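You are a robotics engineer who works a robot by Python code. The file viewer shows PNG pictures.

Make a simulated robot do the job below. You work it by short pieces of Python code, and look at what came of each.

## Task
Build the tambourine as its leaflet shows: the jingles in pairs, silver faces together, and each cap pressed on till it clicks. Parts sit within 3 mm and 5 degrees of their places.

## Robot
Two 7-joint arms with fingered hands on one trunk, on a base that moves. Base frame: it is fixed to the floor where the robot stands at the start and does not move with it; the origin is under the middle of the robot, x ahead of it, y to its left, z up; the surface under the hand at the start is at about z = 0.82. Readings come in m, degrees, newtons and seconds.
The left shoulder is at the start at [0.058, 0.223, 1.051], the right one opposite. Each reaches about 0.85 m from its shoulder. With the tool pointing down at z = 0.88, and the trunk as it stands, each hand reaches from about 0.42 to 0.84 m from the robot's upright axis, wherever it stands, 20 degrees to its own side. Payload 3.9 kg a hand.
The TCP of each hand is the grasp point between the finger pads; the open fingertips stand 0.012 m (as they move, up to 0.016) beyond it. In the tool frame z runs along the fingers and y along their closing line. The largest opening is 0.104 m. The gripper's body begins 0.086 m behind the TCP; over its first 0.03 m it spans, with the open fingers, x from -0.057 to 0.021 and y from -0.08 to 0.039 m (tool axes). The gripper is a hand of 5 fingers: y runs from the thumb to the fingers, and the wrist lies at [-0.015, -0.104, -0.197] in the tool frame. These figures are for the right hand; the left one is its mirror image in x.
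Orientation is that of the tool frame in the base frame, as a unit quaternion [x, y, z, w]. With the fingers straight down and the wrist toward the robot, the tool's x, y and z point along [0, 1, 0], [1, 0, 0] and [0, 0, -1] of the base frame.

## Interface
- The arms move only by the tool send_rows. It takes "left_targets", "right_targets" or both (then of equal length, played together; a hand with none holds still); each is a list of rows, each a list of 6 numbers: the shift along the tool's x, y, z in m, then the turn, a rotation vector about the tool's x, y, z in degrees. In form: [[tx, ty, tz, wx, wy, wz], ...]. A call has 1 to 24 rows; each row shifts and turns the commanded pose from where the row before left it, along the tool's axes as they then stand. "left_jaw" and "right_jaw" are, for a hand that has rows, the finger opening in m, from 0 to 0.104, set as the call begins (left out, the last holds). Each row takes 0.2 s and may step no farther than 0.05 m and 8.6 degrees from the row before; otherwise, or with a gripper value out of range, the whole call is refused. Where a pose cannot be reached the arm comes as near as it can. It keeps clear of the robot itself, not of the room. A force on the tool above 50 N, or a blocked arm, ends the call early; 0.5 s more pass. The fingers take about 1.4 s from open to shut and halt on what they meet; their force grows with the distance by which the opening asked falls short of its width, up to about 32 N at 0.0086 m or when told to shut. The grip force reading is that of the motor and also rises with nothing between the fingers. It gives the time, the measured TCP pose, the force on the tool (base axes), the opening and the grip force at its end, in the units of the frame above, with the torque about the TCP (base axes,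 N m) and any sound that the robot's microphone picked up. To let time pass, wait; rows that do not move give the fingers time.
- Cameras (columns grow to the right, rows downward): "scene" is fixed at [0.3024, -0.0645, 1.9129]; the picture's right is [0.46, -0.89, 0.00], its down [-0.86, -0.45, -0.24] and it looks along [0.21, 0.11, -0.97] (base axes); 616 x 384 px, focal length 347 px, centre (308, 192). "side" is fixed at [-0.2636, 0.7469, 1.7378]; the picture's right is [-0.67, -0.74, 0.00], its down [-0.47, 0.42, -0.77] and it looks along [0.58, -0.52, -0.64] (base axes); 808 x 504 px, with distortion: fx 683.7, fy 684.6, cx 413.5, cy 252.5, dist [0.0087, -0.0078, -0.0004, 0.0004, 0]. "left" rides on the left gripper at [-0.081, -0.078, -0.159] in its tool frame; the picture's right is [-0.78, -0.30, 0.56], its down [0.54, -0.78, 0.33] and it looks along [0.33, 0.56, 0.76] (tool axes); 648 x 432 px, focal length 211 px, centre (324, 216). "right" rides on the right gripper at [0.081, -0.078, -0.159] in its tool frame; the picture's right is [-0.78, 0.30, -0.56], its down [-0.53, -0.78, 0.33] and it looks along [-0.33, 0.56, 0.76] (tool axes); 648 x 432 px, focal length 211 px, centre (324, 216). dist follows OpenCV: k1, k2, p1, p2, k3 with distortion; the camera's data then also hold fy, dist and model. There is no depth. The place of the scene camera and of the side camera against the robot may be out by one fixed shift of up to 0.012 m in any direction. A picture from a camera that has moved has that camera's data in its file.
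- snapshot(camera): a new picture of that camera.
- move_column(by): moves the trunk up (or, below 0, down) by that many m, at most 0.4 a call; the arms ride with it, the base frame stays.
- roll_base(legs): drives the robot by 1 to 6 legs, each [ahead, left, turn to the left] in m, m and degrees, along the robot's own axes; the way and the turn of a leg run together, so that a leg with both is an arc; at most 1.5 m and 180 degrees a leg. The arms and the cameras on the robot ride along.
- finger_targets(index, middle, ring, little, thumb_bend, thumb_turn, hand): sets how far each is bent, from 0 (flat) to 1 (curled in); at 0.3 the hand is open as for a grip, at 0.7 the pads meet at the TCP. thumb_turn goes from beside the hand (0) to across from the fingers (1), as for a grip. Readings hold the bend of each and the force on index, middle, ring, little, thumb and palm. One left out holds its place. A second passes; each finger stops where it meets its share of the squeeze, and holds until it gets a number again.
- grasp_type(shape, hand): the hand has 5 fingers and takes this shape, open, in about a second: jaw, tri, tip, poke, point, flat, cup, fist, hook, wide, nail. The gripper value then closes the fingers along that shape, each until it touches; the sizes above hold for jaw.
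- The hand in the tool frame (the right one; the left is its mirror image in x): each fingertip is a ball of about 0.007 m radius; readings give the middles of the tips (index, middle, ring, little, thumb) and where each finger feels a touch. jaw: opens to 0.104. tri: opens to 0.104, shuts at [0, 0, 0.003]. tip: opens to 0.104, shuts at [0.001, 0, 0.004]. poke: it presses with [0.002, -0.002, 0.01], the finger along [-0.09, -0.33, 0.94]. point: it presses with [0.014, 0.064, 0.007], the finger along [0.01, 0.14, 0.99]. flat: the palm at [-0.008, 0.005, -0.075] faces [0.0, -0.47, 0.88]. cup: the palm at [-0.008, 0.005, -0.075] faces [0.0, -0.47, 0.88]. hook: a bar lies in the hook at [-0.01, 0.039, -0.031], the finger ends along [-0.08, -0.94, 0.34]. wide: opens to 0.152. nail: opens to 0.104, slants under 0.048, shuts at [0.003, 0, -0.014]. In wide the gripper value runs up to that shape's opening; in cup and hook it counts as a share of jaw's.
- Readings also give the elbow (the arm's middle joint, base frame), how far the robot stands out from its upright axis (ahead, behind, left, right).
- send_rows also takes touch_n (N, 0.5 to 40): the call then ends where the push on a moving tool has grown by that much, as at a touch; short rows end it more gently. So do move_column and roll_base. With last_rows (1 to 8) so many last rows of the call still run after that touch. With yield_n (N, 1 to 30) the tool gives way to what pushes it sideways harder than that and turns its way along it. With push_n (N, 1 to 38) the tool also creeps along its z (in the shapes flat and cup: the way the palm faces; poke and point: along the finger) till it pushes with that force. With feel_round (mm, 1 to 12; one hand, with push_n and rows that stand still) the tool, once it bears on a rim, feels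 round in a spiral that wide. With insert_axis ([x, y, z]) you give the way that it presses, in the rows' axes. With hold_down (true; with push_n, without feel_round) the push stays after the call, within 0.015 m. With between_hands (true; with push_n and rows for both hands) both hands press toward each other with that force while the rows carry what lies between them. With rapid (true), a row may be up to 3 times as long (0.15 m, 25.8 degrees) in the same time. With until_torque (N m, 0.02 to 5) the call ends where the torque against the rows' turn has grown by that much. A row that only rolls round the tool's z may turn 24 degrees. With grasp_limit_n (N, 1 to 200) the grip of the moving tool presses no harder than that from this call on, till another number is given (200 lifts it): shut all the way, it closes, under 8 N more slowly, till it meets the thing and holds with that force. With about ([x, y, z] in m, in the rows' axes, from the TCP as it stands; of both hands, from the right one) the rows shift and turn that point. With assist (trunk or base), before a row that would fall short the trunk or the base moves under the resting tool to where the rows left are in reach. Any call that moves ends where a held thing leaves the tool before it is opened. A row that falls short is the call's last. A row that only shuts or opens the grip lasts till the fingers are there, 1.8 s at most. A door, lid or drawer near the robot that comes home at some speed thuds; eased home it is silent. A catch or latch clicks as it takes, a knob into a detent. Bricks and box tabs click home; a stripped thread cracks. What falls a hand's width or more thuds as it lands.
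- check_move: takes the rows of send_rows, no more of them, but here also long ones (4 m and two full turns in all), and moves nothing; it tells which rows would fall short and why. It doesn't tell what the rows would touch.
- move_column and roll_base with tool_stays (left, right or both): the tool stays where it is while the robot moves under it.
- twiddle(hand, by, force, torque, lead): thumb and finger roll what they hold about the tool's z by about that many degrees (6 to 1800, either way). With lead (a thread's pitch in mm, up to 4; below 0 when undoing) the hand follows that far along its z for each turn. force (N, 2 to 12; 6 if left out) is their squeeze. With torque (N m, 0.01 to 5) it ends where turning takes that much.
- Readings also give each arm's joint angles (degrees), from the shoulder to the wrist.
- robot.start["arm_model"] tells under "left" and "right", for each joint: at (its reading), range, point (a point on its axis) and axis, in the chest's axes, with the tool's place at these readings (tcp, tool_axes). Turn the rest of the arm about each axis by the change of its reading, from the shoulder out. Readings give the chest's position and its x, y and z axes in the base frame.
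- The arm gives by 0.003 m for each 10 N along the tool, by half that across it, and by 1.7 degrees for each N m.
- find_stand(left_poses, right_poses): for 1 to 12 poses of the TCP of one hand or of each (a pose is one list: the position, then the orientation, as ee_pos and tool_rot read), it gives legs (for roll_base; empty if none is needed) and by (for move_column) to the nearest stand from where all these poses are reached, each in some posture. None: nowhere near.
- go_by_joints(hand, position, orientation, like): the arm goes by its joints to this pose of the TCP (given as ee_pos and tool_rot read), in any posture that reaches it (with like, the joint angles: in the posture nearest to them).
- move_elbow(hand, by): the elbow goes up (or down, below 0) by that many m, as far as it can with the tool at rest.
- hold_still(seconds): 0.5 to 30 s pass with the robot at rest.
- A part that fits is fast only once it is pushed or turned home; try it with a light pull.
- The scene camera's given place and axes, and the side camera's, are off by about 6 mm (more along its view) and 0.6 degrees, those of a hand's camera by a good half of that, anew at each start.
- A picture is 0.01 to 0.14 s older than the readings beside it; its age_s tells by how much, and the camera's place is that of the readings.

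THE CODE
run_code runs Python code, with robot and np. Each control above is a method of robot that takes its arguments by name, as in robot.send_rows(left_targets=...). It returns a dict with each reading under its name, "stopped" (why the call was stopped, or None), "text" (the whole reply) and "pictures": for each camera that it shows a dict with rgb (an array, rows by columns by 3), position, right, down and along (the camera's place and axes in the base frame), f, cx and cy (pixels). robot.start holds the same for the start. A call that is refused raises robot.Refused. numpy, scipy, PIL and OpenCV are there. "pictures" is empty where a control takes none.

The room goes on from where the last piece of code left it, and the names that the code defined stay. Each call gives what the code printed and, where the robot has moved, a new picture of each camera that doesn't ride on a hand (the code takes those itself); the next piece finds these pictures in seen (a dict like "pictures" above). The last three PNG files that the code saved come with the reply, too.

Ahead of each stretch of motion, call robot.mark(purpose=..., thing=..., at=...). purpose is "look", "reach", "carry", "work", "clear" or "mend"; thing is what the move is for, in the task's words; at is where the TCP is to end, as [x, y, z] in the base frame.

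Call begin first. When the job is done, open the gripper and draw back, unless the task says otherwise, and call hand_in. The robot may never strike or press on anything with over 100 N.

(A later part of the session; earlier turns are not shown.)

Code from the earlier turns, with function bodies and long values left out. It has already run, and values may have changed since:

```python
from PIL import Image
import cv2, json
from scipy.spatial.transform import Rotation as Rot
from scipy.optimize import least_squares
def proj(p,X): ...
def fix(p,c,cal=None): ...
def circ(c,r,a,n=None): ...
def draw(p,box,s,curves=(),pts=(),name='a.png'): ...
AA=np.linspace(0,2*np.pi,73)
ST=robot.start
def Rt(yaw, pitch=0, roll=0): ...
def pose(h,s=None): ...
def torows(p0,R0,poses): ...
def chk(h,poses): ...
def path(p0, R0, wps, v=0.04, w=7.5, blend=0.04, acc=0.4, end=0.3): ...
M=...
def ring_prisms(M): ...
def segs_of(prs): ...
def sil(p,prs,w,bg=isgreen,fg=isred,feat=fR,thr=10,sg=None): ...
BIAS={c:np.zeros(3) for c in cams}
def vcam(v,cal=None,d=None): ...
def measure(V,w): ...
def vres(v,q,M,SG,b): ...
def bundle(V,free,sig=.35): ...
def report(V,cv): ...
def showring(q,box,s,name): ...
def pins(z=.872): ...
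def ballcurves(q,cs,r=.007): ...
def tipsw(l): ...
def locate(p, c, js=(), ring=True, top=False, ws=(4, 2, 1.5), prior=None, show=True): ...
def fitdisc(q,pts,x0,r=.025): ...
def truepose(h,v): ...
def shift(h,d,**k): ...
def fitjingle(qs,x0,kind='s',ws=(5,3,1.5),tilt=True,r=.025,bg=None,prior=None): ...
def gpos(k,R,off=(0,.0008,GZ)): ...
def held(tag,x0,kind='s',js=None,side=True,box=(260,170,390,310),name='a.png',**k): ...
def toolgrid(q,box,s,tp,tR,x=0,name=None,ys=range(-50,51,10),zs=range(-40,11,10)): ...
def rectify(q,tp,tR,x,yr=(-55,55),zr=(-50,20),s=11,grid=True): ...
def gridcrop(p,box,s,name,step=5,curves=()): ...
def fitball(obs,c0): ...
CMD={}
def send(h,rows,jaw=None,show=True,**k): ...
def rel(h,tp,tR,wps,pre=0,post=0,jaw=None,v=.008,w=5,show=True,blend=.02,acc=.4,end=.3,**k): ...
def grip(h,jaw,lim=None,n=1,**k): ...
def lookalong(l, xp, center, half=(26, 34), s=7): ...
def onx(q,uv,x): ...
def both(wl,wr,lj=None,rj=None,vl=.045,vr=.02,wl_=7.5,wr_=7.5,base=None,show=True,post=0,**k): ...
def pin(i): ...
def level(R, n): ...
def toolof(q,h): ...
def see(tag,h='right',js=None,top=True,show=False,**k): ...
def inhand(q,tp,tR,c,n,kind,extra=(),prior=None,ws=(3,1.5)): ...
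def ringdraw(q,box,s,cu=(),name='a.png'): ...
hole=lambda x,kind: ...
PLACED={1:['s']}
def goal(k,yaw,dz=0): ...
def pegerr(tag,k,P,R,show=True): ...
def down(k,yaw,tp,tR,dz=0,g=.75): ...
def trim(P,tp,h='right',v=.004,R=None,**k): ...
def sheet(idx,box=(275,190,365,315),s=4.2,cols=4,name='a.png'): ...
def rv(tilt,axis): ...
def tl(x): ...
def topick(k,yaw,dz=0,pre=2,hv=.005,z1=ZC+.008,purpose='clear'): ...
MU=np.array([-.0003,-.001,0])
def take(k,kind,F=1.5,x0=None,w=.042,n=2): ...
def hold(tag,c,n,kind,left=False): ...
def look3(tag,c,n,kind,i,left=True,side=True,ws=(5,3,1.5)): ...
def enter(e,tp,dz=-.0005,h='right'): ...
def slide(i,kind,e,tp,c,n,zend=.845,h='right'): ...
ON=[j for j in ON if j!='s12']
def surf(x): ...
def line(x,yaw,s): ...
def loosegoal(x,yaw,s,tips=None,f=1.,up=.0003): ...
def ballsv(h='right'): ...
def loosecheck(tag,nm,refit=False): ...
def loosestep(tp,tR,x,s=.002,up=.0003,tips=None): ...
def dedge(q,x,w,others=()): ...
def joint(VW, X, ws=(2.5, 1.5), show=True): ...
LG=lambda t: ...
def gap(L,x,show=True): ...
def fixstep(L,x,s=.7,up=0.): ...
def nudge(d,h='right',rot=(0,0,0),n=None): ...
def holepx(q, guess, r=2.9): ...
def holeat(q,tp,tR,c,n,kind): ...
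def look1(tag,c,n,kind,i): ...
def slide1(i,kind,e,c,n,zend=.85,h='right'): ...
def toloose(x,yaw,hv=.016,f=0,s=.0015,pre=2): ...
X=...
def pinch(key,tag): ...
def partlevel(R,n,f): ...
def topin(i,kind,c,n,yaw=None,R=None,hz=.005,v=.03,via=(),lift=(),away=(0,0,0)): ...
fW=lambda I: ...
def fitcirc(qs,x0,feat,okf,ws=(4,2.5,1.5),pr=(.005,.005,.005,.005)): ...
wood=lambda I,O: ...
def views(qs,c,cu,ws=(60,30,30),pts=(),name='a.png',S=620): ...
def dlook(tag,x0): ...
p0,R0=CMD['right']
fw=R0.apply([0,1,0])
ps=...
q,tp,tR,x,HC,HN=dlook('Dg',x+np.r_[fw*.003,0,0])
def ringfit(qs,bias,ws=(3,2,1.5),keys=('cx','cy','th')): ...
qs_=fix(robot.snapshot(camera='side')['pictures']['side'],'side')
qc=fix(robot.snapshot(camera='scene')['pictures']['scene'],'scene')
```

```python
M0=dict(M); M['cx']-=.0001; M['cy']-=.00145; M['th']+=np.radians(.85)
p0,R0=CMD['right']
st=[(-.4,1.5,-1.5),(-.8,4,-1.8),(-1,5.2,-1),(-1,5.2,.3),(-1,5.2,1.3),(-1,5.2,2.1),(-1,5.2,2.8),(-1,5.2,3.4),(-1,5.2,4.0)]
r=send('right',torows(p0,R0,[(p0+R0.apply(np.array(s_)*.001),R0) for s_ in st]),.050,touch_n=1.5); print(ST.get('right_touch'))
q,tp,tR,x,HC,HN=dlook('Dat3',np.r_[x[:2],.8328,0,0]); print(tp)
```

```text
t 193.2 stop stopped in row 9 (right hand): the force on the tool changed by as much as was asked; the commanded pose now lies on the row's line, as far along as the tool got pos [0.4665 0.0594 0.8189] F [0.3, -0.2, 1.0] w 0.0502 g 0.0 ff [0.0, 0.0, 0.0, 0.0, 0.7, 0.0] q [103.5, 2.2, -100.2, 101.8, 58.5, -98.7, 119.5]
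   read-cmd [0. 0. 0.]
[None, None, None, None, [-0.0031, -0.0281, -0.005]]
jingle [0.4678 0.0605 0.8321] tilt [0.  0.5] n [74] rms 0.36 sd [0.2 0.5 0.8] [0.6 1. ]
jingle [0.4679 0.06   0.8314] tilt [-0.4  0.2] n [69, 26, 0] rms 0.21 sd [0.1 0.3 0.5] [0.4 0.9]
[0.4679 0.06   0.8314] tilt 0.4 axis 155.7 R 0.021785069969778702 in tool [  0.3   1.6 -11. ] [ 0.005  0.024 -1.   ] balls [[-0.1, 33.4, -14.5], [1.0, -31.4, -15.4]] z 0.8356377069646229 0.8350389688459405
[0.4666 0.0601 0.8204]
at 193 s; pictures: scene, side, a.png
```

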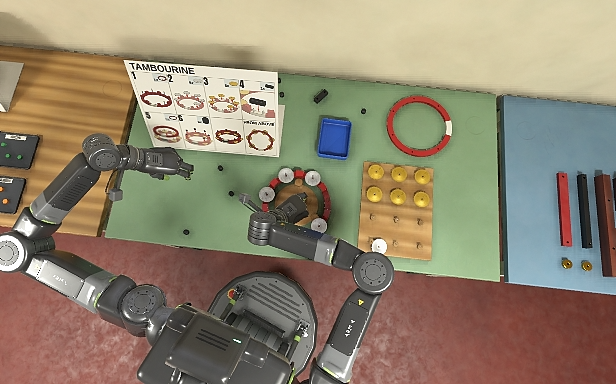

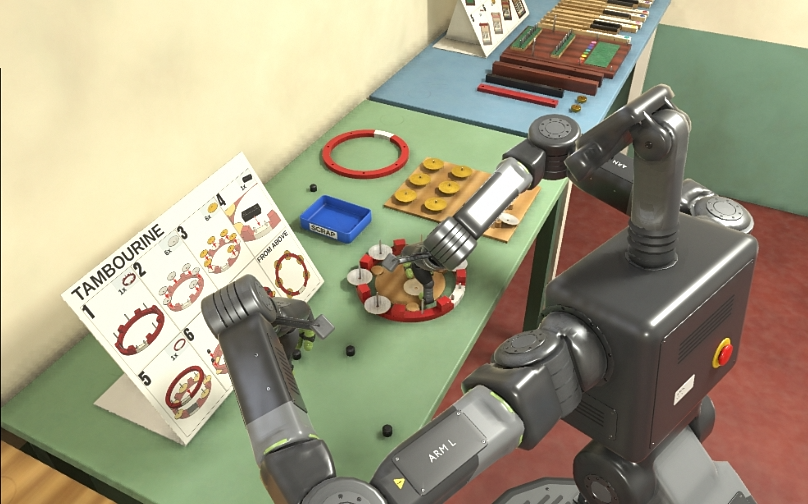

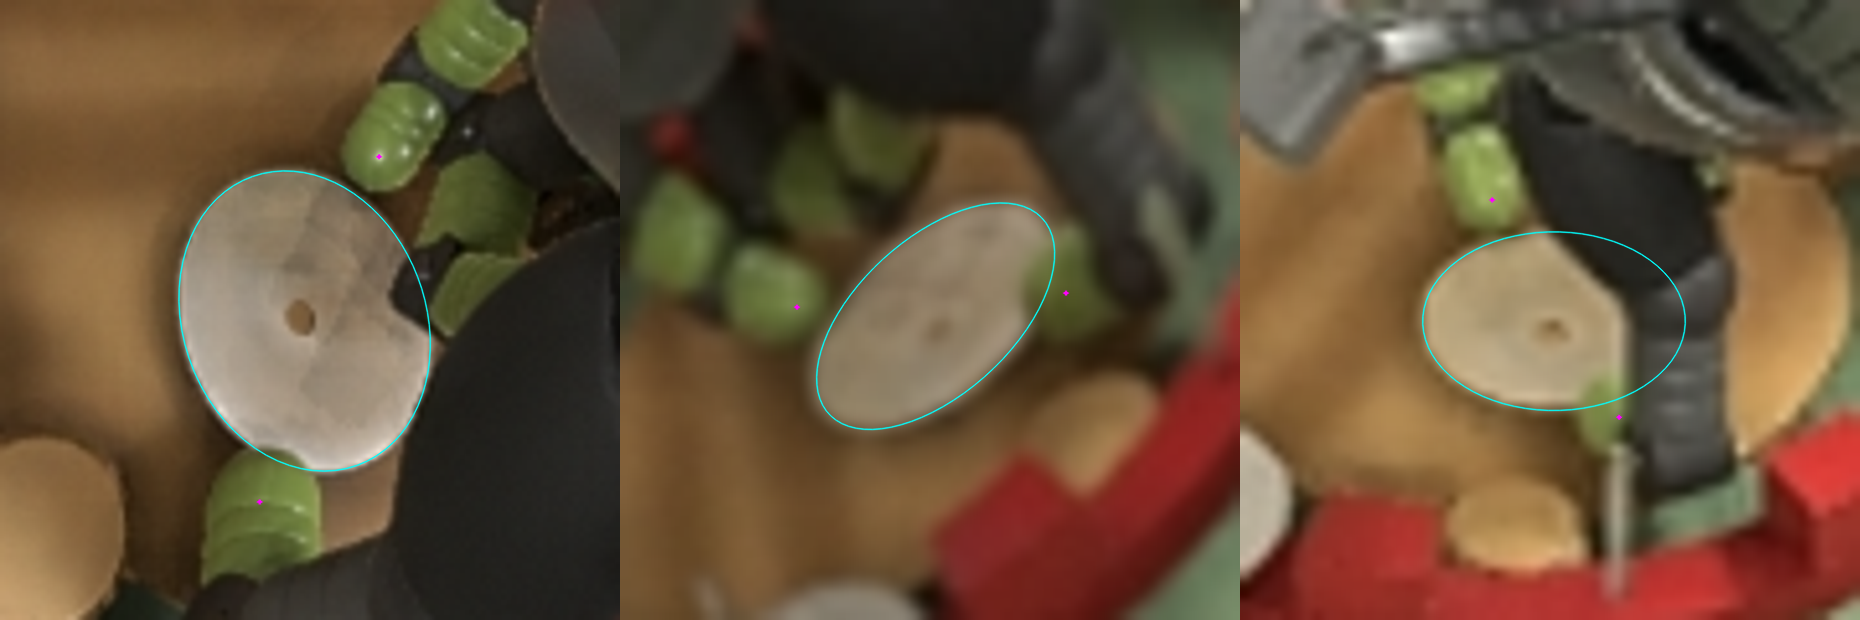

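```python
r=send('right',[[0,.0002,.0011,0,0,0],[0,.0002,.0011,0,0,0]]+[[0.]*6]*4,.037,grasp_limit_n=3); print(ST.get('right_touch'))
q,tp,tR,x,HC,HN=dlook('Dg2',np.r_[x[:2],.8325,0,0]); print(tp)
```

```text
t 194.4 stop None pos [0.468  0.0593 0.8192] F [0.0, -0.5, 2.5] w 0.0424 g 2.9 ff [3.3, 0.0, 0.0, 0.1, 3.2, 0.0] q [103.5, 2.3, -100.2, 101.6, 58.3, -98.6, 119.3]
   read-cmd [1.1 0.1 2.5]
[[-0.0012, 0.0248, -0.0072], None, None, None, [0.0007, -0.0244, -0.0104]]
jingle [0.4694 0.0604 0.8317] tilt [3.  1.6] n [63] rms 0.43 sd [0.2 0.6 0.9] [0.6 1. ]
jingle [0.4698 0.0597 0.8316] tilt [0.4 0.2] n [58, 40, 9] rms 0.28 sd [0.2 0.3 0.5] [0.4 1. ]
[0.4698 0.0597 0.8316] tilt 0.4 axis 21.5 R 0.019886184536222345 in tool [  0.1   2.1 -11.3] [-0.007  0.029 -1.   ] balls [[1.3, 30.2, -16.6], [0.7, -27.6, -18.3]] z 0.8375890356080705 0.8378693984857681
[0.468  0.0603 0.8203]
at 194 s; pictures: scene, side, a.png
```

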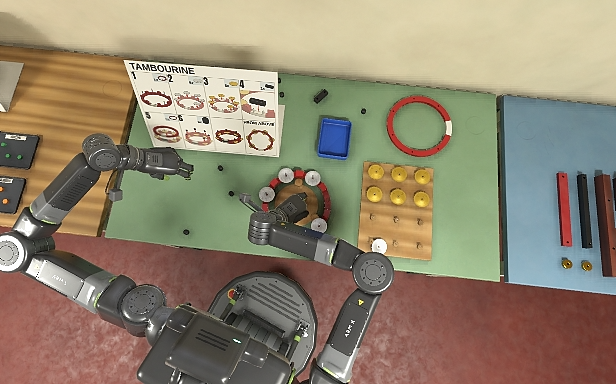

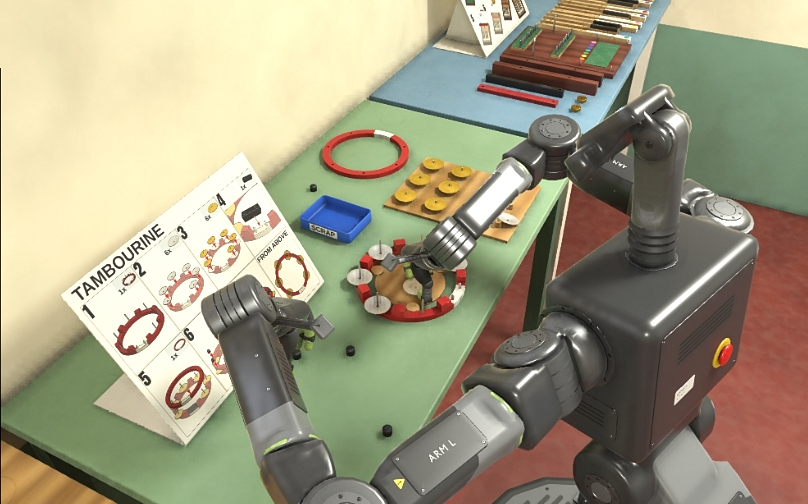

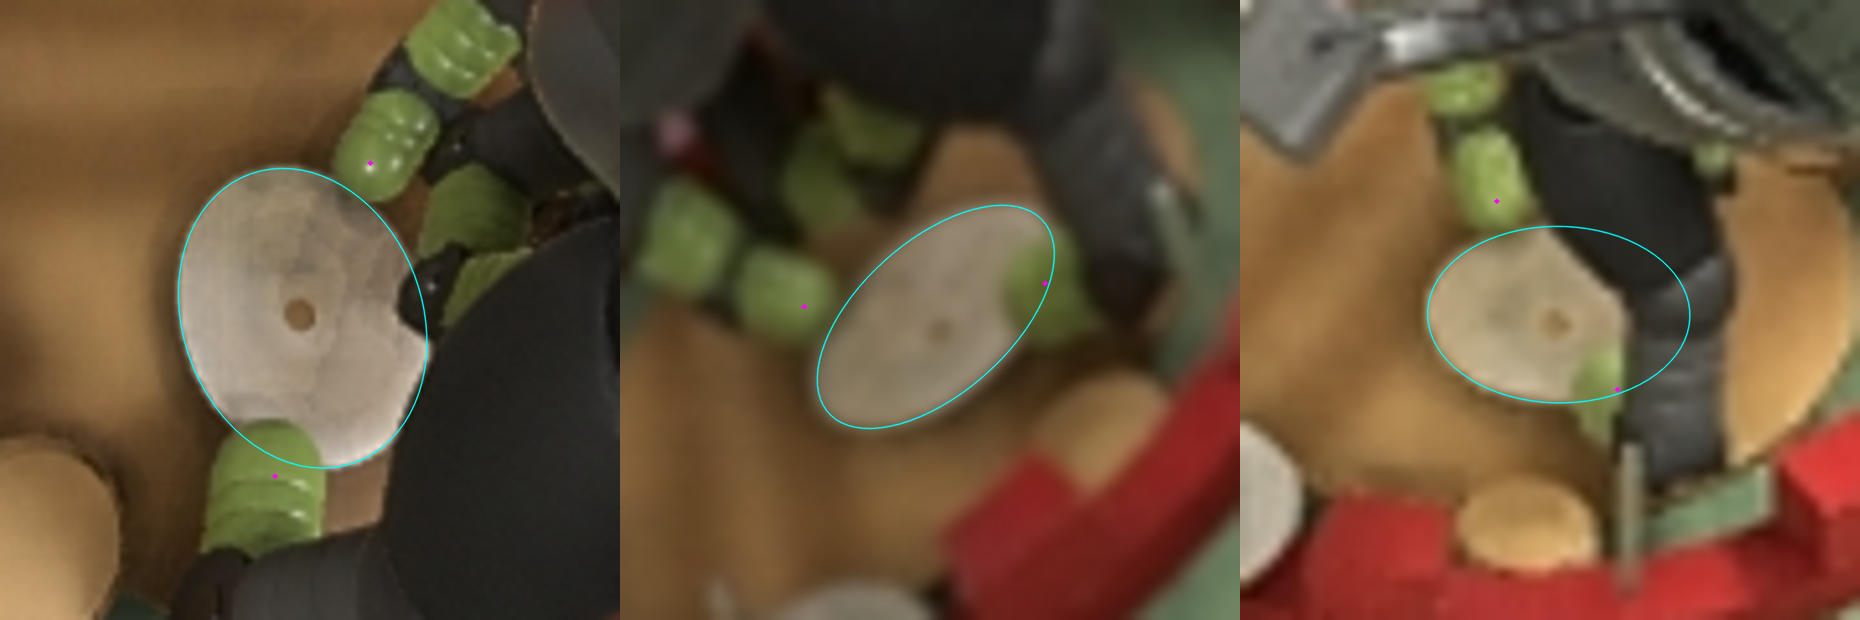

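```python
p0,R0=CMD['right']; robot.mark(purpose='carry',thing='silver-up jingle off the jig plate',at=[float(v) for v in p0+[0,0,.02]])
r=send('right',torows(p0,R0,[(p0+[0,0,z*.001],R0) for z in (1.2,2.4,3.6,4.8,6,7.5,9.5,12,15,18,20)])); print(ST.get('right_touch'))
q,tp,tR,x,HC,HN=dlook('Dl',x+[0,0,pose('right')[0][2]-.8192-.001,0,0]); print(tp)
```

```text
t 196.9 stop None pos [0.4687 0.0593 0.8376] F [0.5, -1.0, 0.1] w 0.0414 g 3.1 ff [1.6, 0.1, 0.1, 0.1, 3.2, 0.0] q [104.8, 2.6, -98.4, 102.0, 59.8, -99.9, 118.3]
   read-cmd [1.8 0.1 0.9]
[[-0.0013, 0.0245, -0.0082], None, None, None, [0.0018, -0.0245, -0.0077]]
jingle [0.4684 0.06   0.8483] tilt [ 5.6 -1.5] n [99] rms 0.44 sd [0.2 0.3 0.5] [0.4 0.5]
jingle [0.4686 0.0595 0.8477] tilt [ 4.9 -2.1] n [88, 34, 16] rms 0.17 sd [0.2 0.2 0.3] [0.3 0.4]
[0.4686 0.0595 0.8477] tilt 5.4 axis -23.6 R 0.021081308502261645 in tool [  0.2   1.1 -10.9] [-0.096  0.018 -0.995] balls [[0.3, 30.2, -16.9], [0.7, -27.6, -18.3]] z 0.8543811536533287 0.8543598317723449
[0.4678 0.0595 0.8367]
at 197 s; pictures: scene, side, a.png
```

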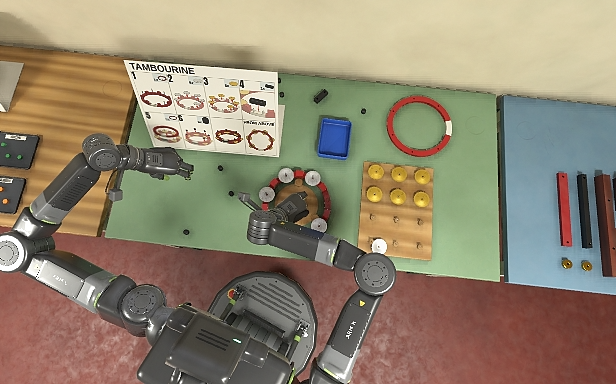

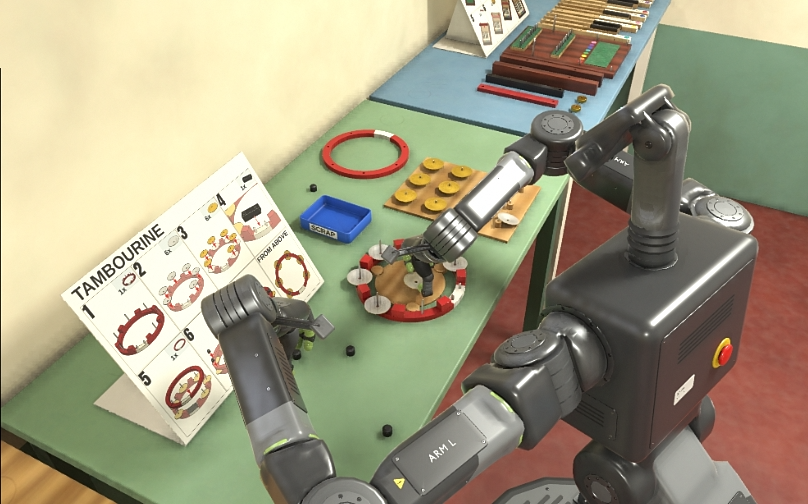

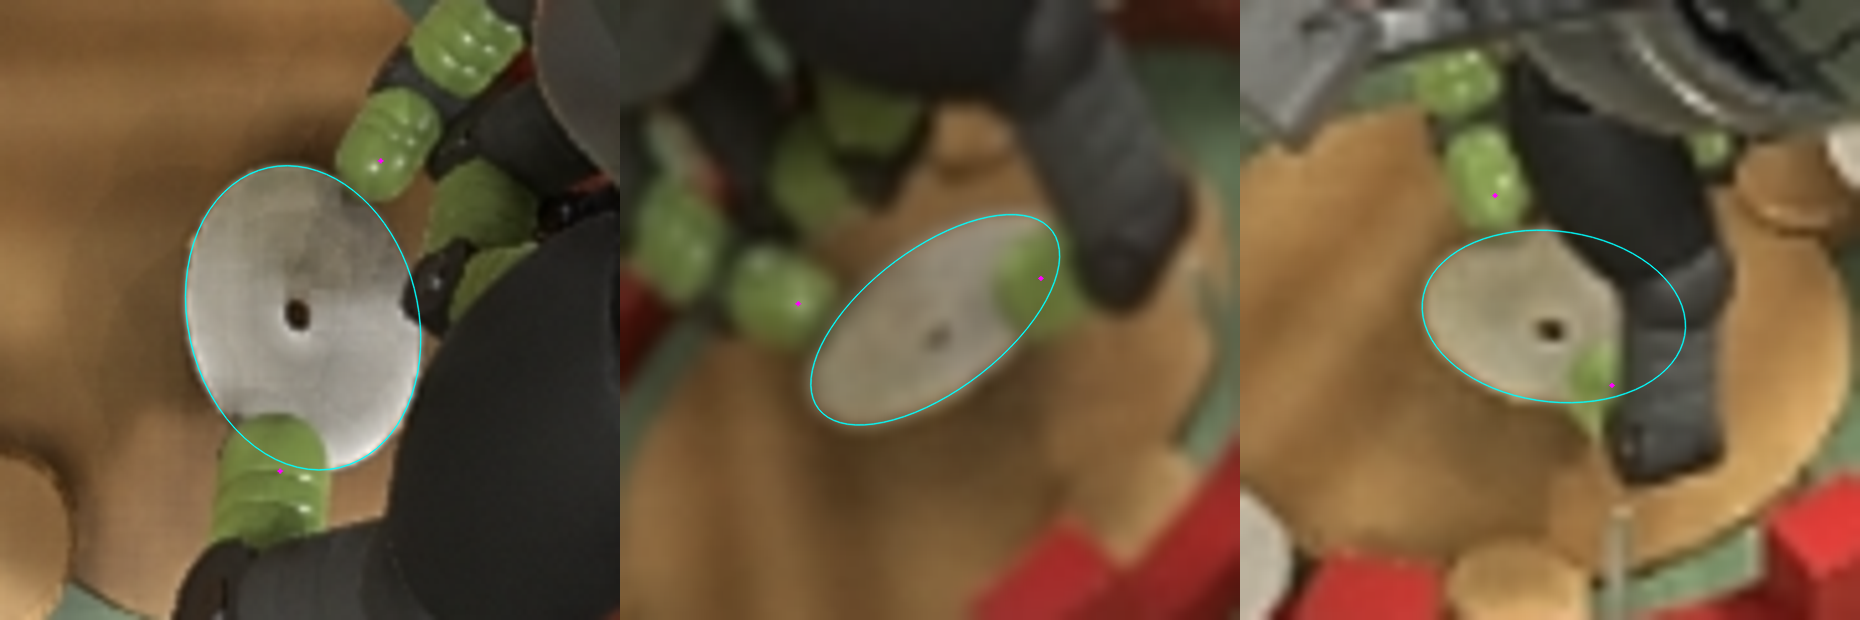

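```python
ql=LG('Dll')['q']; qs_=fix(robot.snapshot(camera='side')['pictures']['side'],'side')
rows_=[]
for z,w in ((q,22),(ql,14),(qs_,14)):
    ims=[]
    for i in (2,3,4,5,6):
        u=proj(z,pin(i)-[0,0,.012])[0].astype(int); cu=[np.array([pin(i)+[0,0,.006],pin(i)+[0,0,.001]]),np.array([pin(i)-[0,0,.036],pin(i)-[0,0,.028]])]
        ims.append(cv2.resize(draw(z,(u[0]-w,u[1]-w,u[0]+w,u[1]+w),160/w,cu,name=None),(320,320)))
    rows_.append(np.hstack(ims))
Image.fromarray(np.vstack(rows_)).save('a.png')
ringfit([qs_],[BIAS['side'][0]]); qq,v=locate(LG('Dl')['p'],'right',ON,ring=False,top=True,show=False); ringfit([qq],[BIAS['right'][0]]);
```

```text
ring shift mm -0.4 -0.1 turn -0.37 [91] [0.22 0.23 0.32]
ring shift mm -0.3 0.1 turn -0.07 [68] [0.11 0.1  0.14]
at 197 s; pictures: a.png
```

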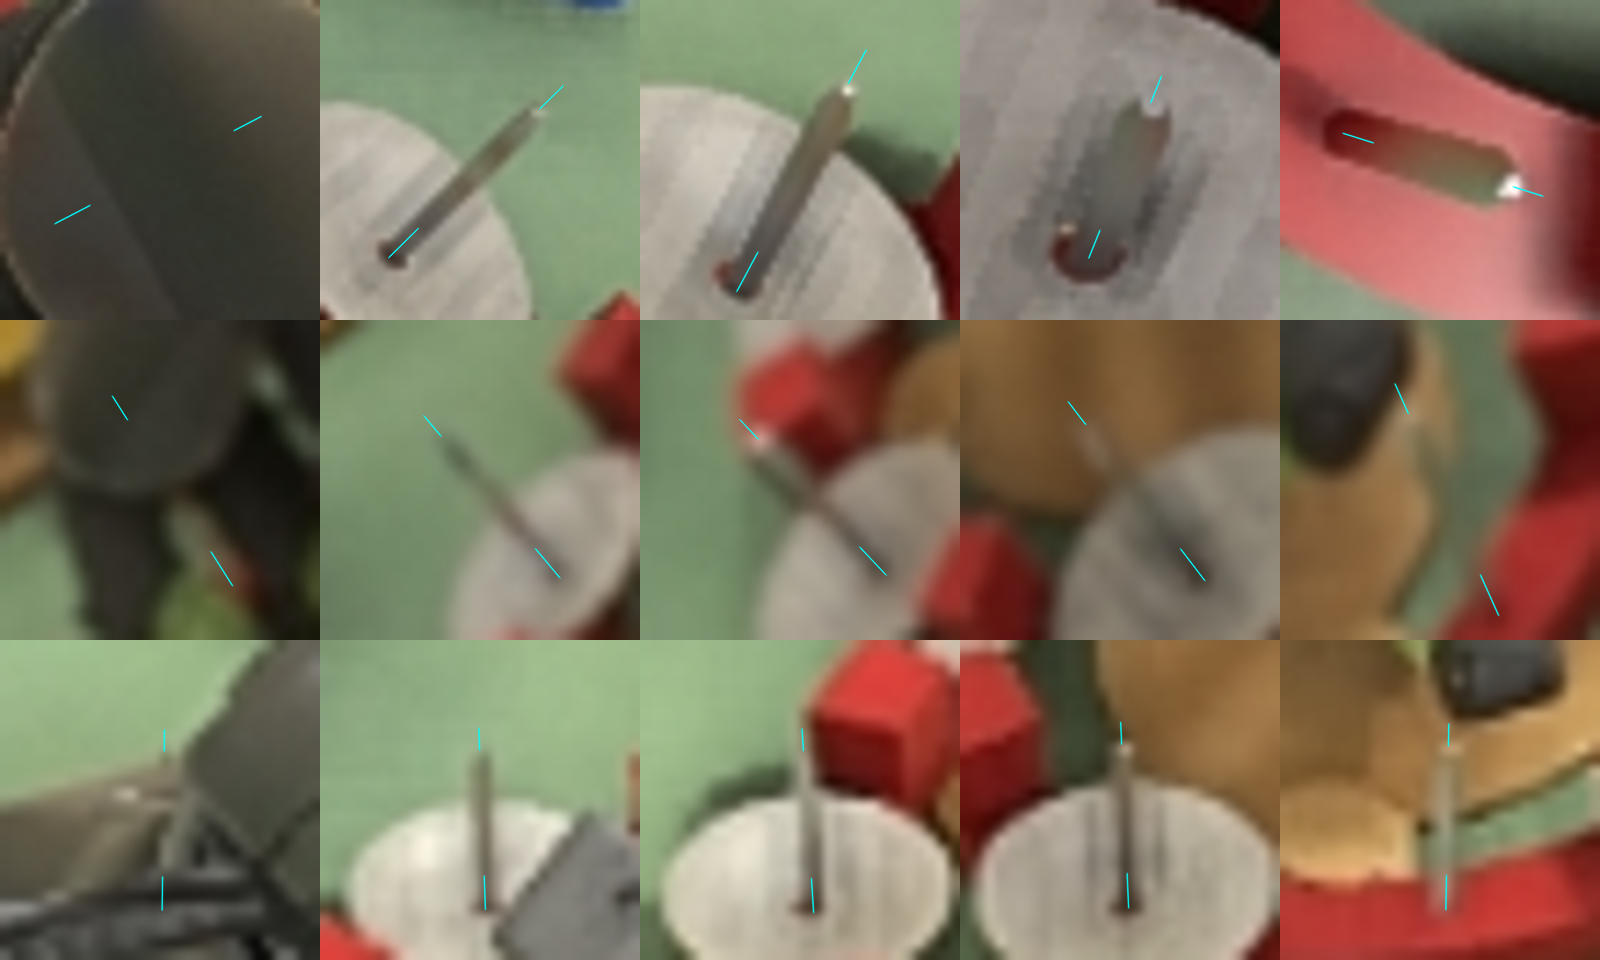

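```python
M['cx']-=.0002
HC=np.array([.0002,.0011,-.011]); R=partlevel(Rt(-20,1.5),HN,.5); p0,R0=CMD['right']
hov=pin(6)+[0,0,.0058]-R.apply(HC-HN*.004)-MU
robot.mark(purpose='carry',thing='silver-up jingle onto pin 6',at=[float(hov[0]),float(hov[1]),.84])
rel('right',p0,R0,[(np.r_[p0[:2]*.9+hov[:2]*.1,.879],R0),(np.r_[hov[:2],.879],R),(hov,R)],v=.02,blend=.012,acc=.3,end=.2)
q,tp,tR,x,e3,c3,n3=look3('p6a2',HC,HN,'s',6)
Xh=holeat(q,tp,tR,HC,HN,'s'); print((Xh-pin(6))*1000,ST.get('right_touch'))
```

```text
t 199.3 stop None pos [0.4018 0.107  0.8715] F [-0.3, 0.1, -0.4] w 0.0414 g 3.2 ff [1.6, 0.0, 0.1, 0.0, 3.3, 0.1] q [109.8, -8.5, -94.9, 101.0, 70.1, -107.2, 125.5]
   read-cmd [0.6 1.8 0.7]
jingle [0.4027 0.1062 0.8804] tilt [ 2.7 -0.4] n [83, 96, 53] rms 0.36 sd [0.1 0.2 0.2] [0.2 0.4]
hole-pin [0.7 1.6 4.4] in tool [-0.9  1.4 -9.3] [-0.093  0.026 -0.995] tilt 2.7 axis -8.7 vis-cmd [0.5 1.8 0.2]
hole px [321.8052 251.1027] guess [321.7 251.1] in tool [ 0.5  1.1 -7. ]
[0.8388 2.6181 6.0151] [[-0.0021, 0.0233, -0.008], None, None, None, [0.0021, -0.0248, -0.0085]]
at 199 s; pictures: scene, side, a.png, b.png
```

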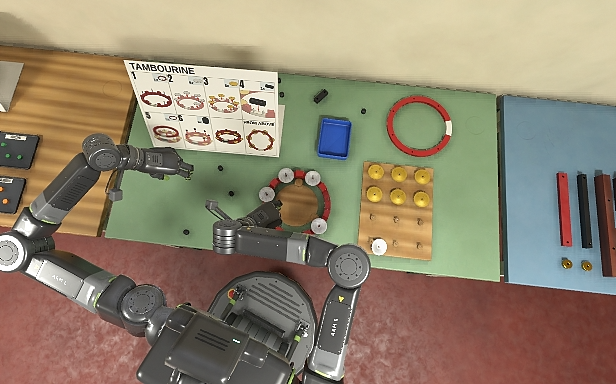

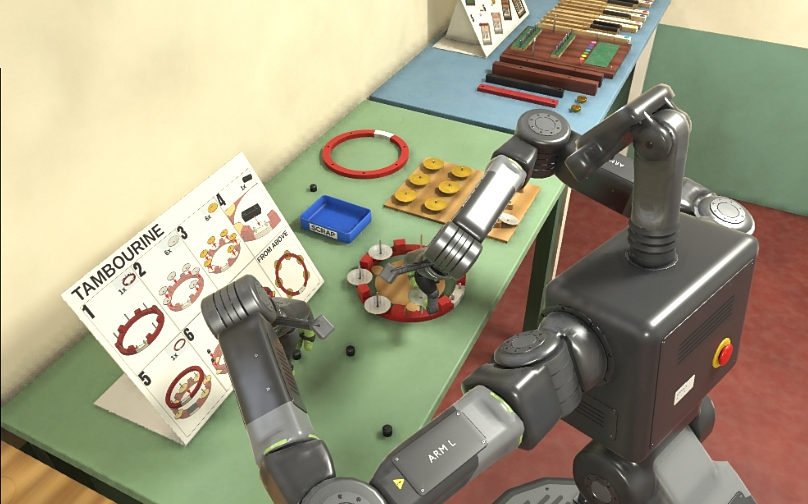

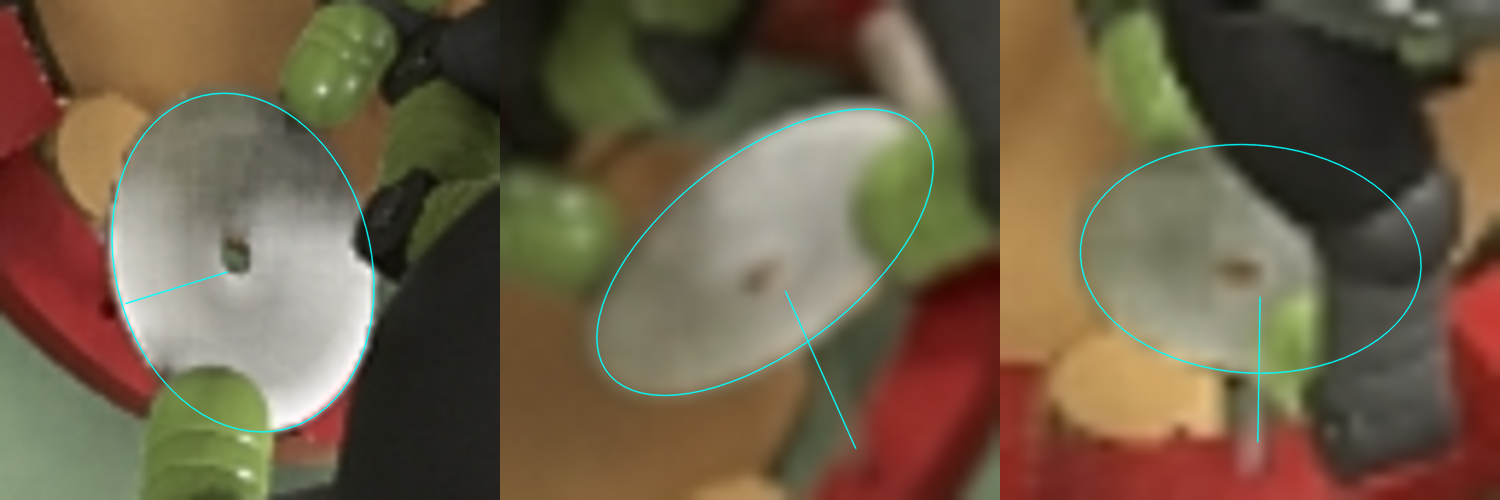

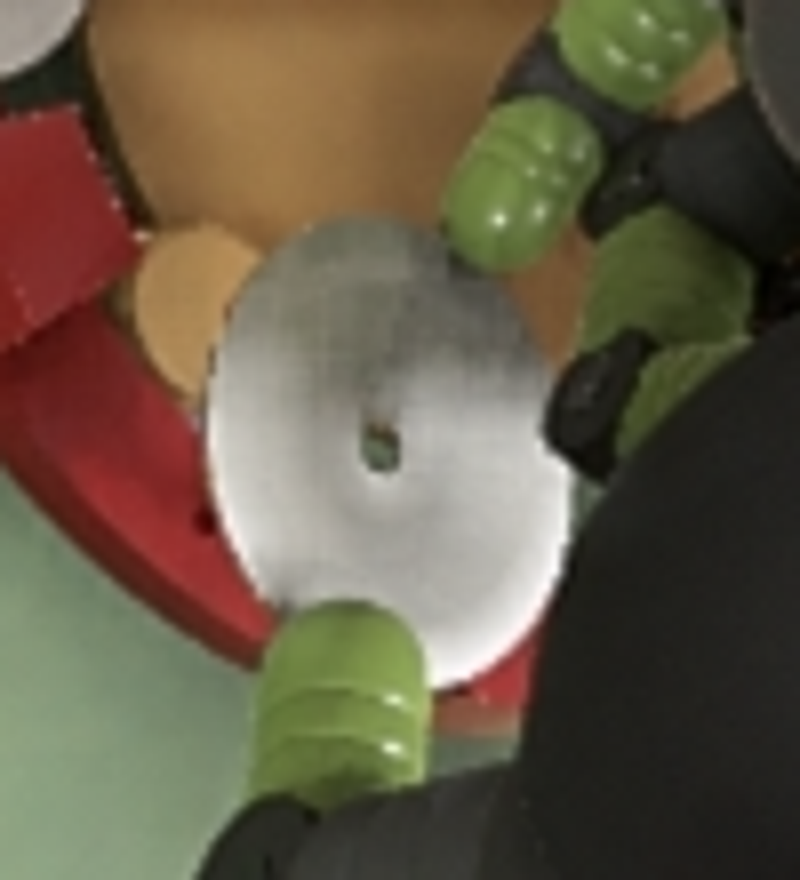

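```python
HC=np.array([-.0003,.0013,-.0102])
enter(np.array([.0008,.0021,.0052]),tp,dz=0)
q,tp,tR,e=look1('p6b',HC,HN,'s',6)
```

```text
step [-0.5 -1.2 -5.1]
t 200.5 stop None pos [0.4029 0.1038 0.8671] F [0.7, 0.8, 0.4] w 0.0416 g 3.2 ff [1.9, 0.1, 0.1, 0.0, 4.0, 0.0] q [109.4, -8.0, -95.3, 101.6, 69.7, -107.0, 125.8]
   read-cmd [ 2.2 -0.3  1.4]
hole-pin [ 0.6 -0.7  1.6] vis-cmd [0.8 0.1 1.7] [[-0.0036, 0.0243, -0.0078], None, None, None, [0.002, -0.0254, -0.0078]]
at 201 s; pictures: scene, side, a.png
```

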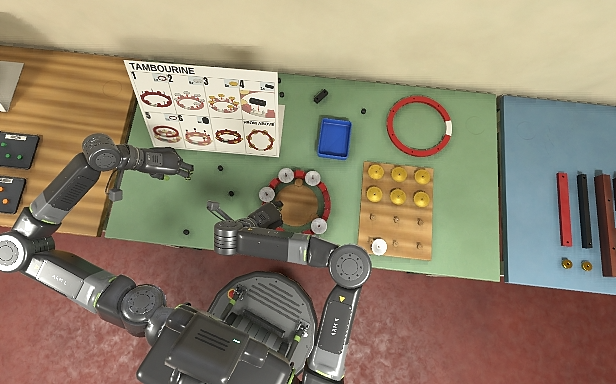

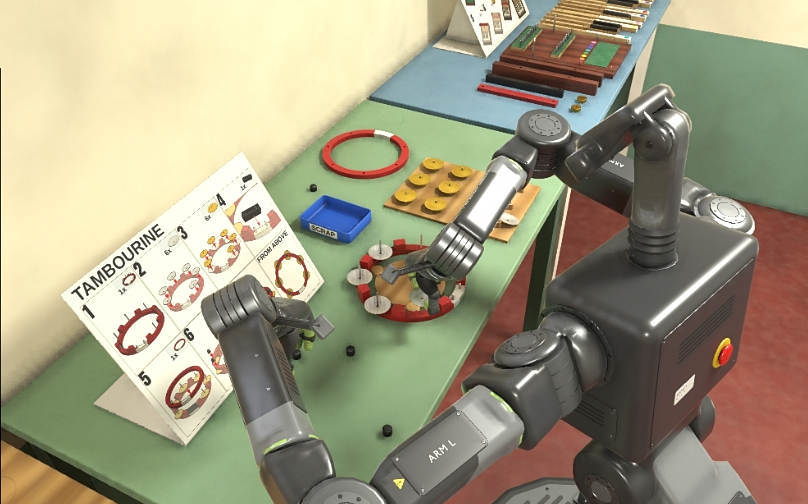

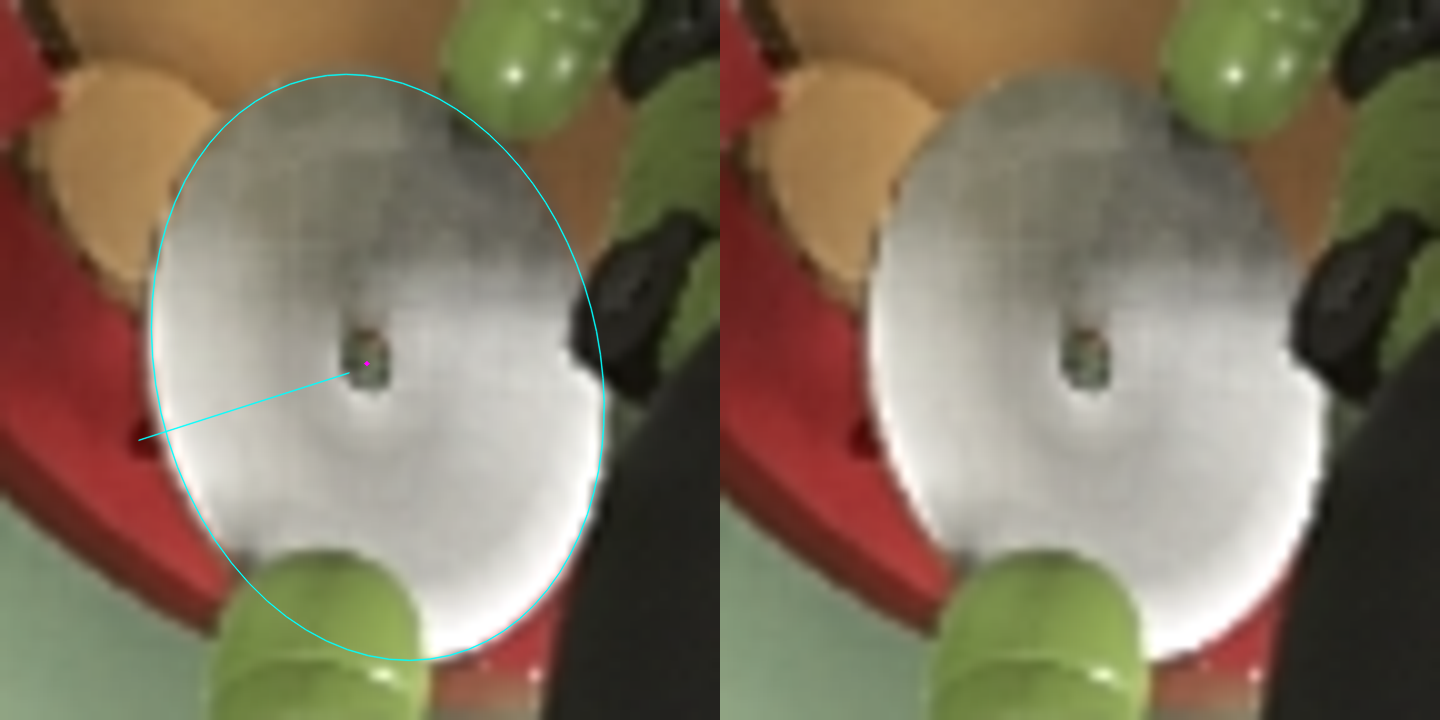

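```python
p0,R0=CMD['right']; lat=np.array([-.0003,.0004,0]); zs=[.0015,.0035,.006,.010,.015,.020,.025,.028]
robot.mark(purpose='carry',thing='silver-up jingle down pin 6',at=[float(p0[0]),float(p0[1]),float(p0[2]-.028)])
r=send('right',torows(p0,R0,[(p0+lat-[0,0,z],R0) for z in zs]),touch_n=2.5)
q,tp,tR,e=look1('p6c',HC,HN,'s',6)
```

```text
t 202.5 stop None pos [0.4012 0.1057 0.8397] F [-0.2, -1.0, 0.2] w 0.0415 g 3.2 ff [2.9, 0.0, 0.1, 0.0, 5.6, 0.0] q [106.7, -8.7, -98.2, 101.6, 67.1, -105.6, 127.4]
   read-cmd [0.8 1.2 2. ]
hole-pin [ -0.   -0.5 -25.9] vis-cmd [ 0.5 -0.1  2.2] [[-0.0026, 0.0244, -0.0082], None, None, None, [0.0021, -0.0248, -0.007]]
at 203 s; pictures: scene, side, a.png
```

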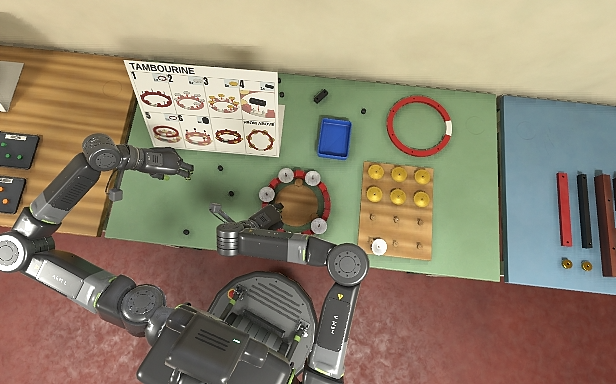

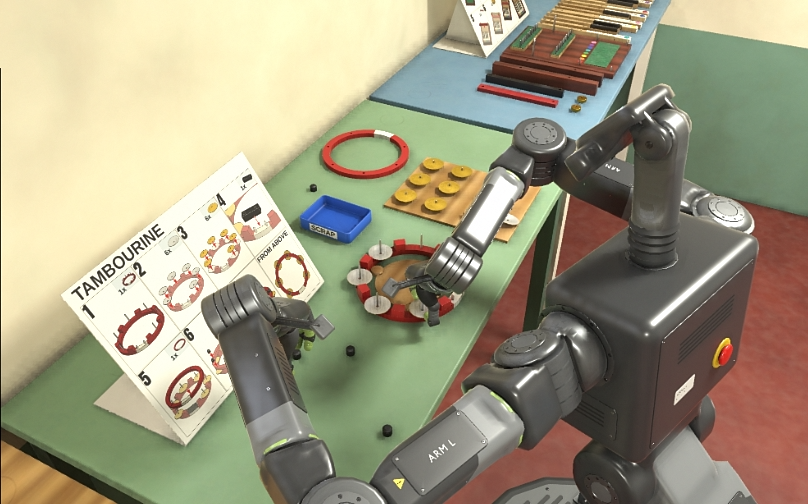

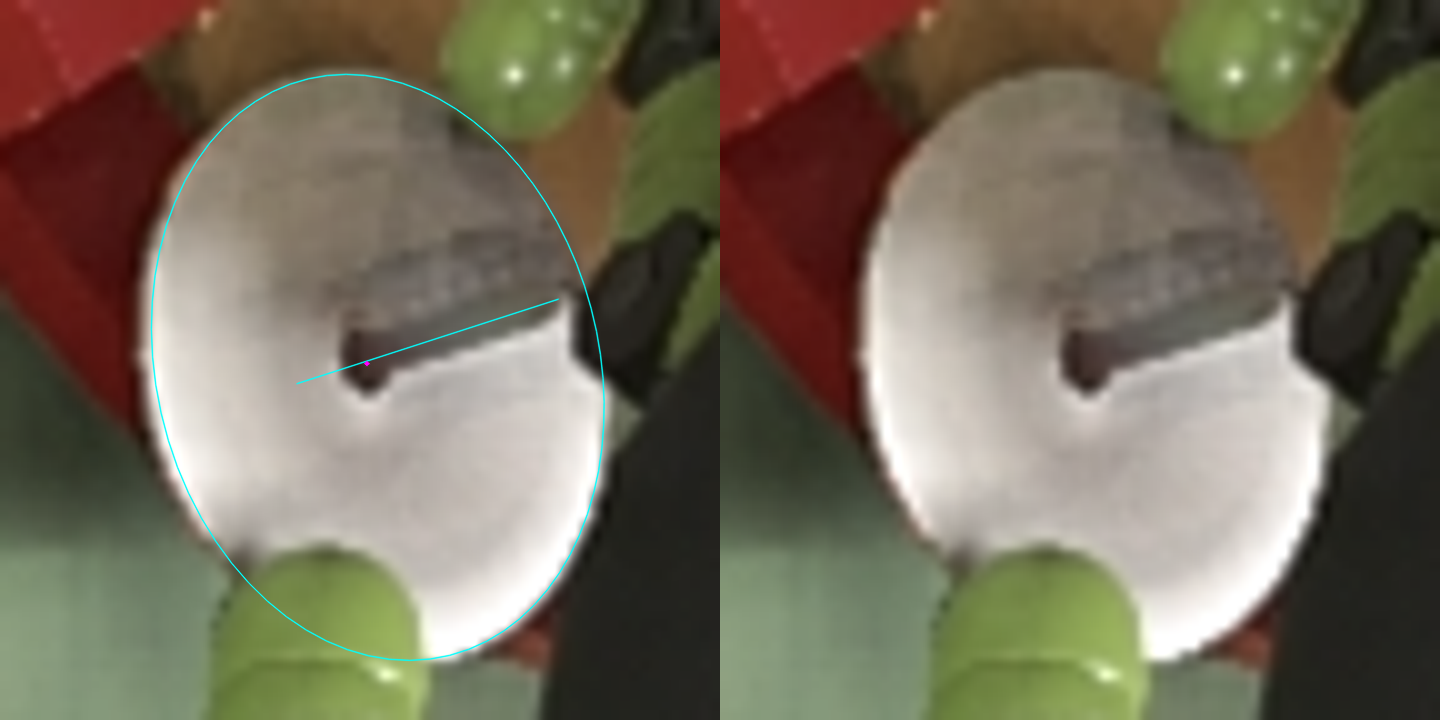

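```python
PLACED[6]=['s']
def nailgoal(x,yaw,f,zt=-.0123):
    c0,y,n=line(x,yaw,0); z0=np.array([0,0,-1.]); z0=z0-y*(z0@y); z0/=np.linalg.norm(z0)
    a=np.arctan2(np.cross(z0,-n)@y,z0@-n); z=Rot.from_rotvec(y*a*f).apply(z0)
    R=Rot.from_matrix(np.c_[np.cross(y,z),y,z])*Rot.from_rotvec([-1.2,0,0],degrees=True)
    return x[:3]-R.apply([.0003,.0013,zt]),R
P,R=nailgoal(X['A'],-11.4,.7); p0,R0=CMD['right']; print(P,chk('right',[(p0+[0,0,.05],R0),(P+[0,0,.06],R),(P,R)])[:100])
robot.mark(purpose='mend',thing='last silver-up jingle that slid off its peg',at=[float(v) for v in P])
ps=path(p0,R0,[([p0[0],p0[1],.89],R0),([P[0]-MU[0],P[1]-MU[1],.885],R),(P-MU+[0,0,.012],R)],.04,7.5,.015,.4,.17)
rows=[[0.]*6]*2+torows(p0,R0,ps); print(len(rows)); send('right',rows,.053)
q,tp,tR=see('Apre'); X=joint([(LG('Cfell'),['A']),(LG('Cat2'),['A']),(LG('C2pre'),['A']),(LG('Apre'),['A'])],X)
def intool(L,x):
    tp,tR=toolof(L['q'],'right'); c=tR.inv().apply(x[:3]-tp); n=tR.inv().apply(Rot.from_rotvec([*x[3:],0]).apply([0,0,1]))
    print('in tool',np.round(c*1000,1),np.round(n,3),'balls',np.round(np.array(ballsv())*1000,1).tolist(),'vis-cmd',np.round((tp-CMD['right'][0])*1000,1)); return tp,tR,c,n
tp,tR,c,n=intool(LG('Apre'),X['A']); draw(LG('Apre')['q'],(250,180,390,320),7,[circ(X['A'][:3],.025,AA,X['A'][3:])]);
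```

```text
[ 0.4879 -0.2312  0.828 ] every row is in reach
right fingertips at the last pose, as now bent (base frame): [[0.515, -0.24, 0
17
t 206.8 stop None pos [ 0.4874 -0.231   0.838 ] F [-1.1, -0.3, 0.0] w 0.0531 g 0.0 ff [0.0, 0.0, 0.1, 0.1, 0.1, 0.0] q [105.8, 66.7, -103.0, 127.6, 50.4, -64.0, 87.5]
   read-cmd [-0.8 -0.8 -2. ]
Cfell tool moved [ 0.3 -0.1 -0.5] {'A': 77}
Cat2 tool moved [ 0.3 -0.2 -0.4] {'A': 90}
C2pre tool moved [ 0.3 -0.1 -0.7] {'A': 78}
Apre tool moved [-0.2 -0.1  0.1] {'A': 70}
A [ 0.4888 -0.2338  0.8394] tilt 17.0 axis -12.5
in tool [-2.4  3.1 -2.5] [-0.088  0.021 -0.996] balls [[-0.5, 34.2, -12.4], [-0.6, -32.6, -13.5]] vis-cmd [-1.7 -0.1 -2.6]
at 207 s; pictures: scene, side, a.png
```

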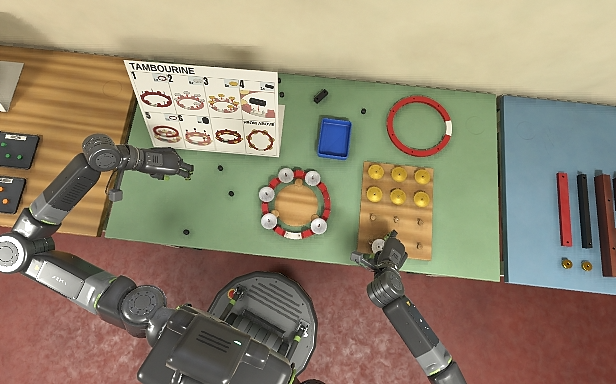

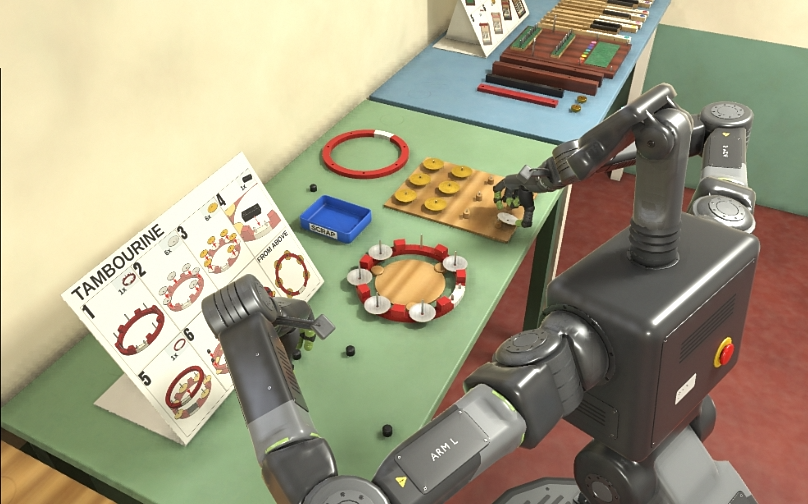

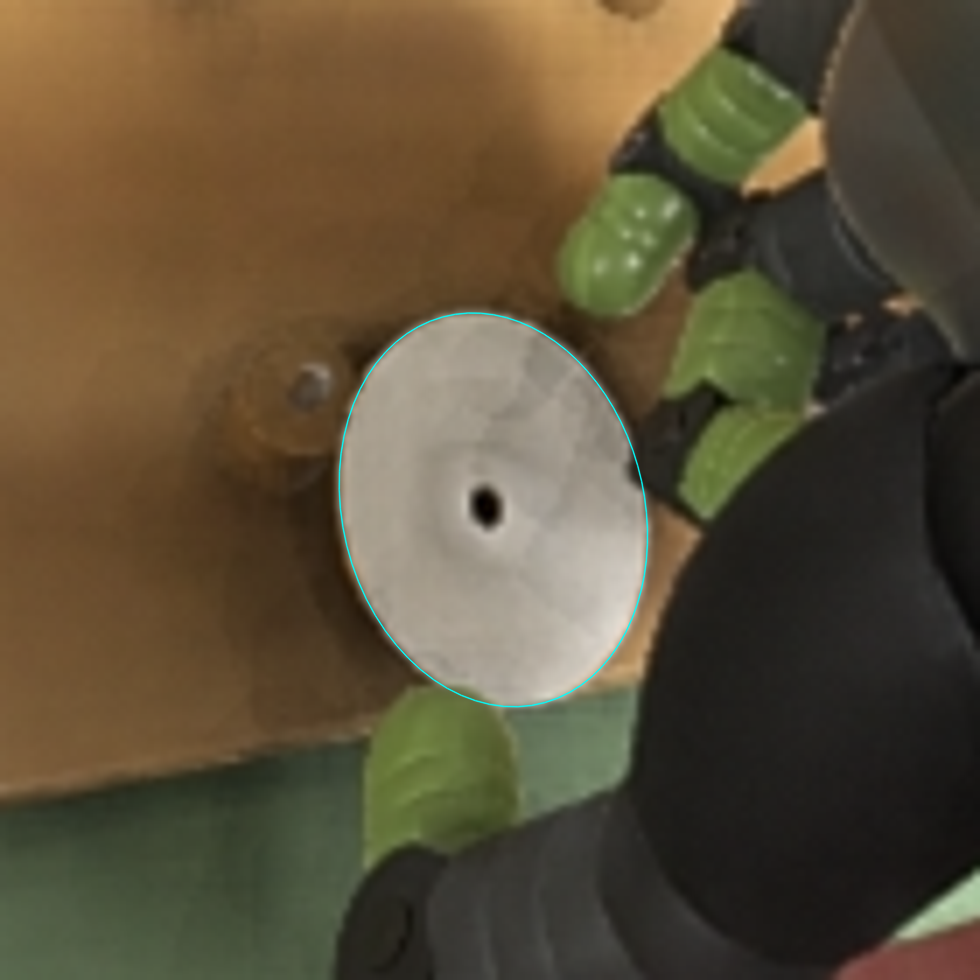

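```python
XA=np.r_[.4886,-.2336,.8398,rv(16.8,-11.8)]
P=tp+tR.apply([-.00225,.00175,.0095]); trim(P,tp)
q,tp,tR=see('Aat'); x=fitjingle([q],XA,'s',ws=(3,1.5),prior=np.array([.002,.002,.0003,.03,.03])); print((x-XA)*1000)
tp,tR,c,n=intool(LG('Aat'),x); draw(q,(250,180,390,320),7,[circ(x[:3],.025,AA,x[3:])]);
```

```text
step [  1.1  -0.1 -11.3]
t 207.8 stop None pos [ 0.4886 -0.2315  0.828 ] F [-0.3, -0.2, 0.7] w 0.0531 g 0.0 ff [0.0, 0.0, 0.1, 0.0, 0.0, 0.0] q [104.5, 66.4, -103.4, 127.1, 48.7, -63.2, 88.3]
   read-cmd [-0.7 -1.2 -0.7]
jingle [ 0.489  -0.2335  0.8395] tilt [17.  -3.8] n [109] rms 0.2 sd [0.1 0.1 0.3] [0.3 0.3]
[ 0.3703  0.052  -0.2927 10.2755 -5.6864]
in tool [ -1.    1.8 -12. ] [-0.095  0.021 -0.995] balls [[-0.5, 34.2, -12.4], [-0.6, -32.6, -13.5]] vis-cmd [-1.1  0.5 -0.8]
at 208 s; pictures: scene, side, a.png
```

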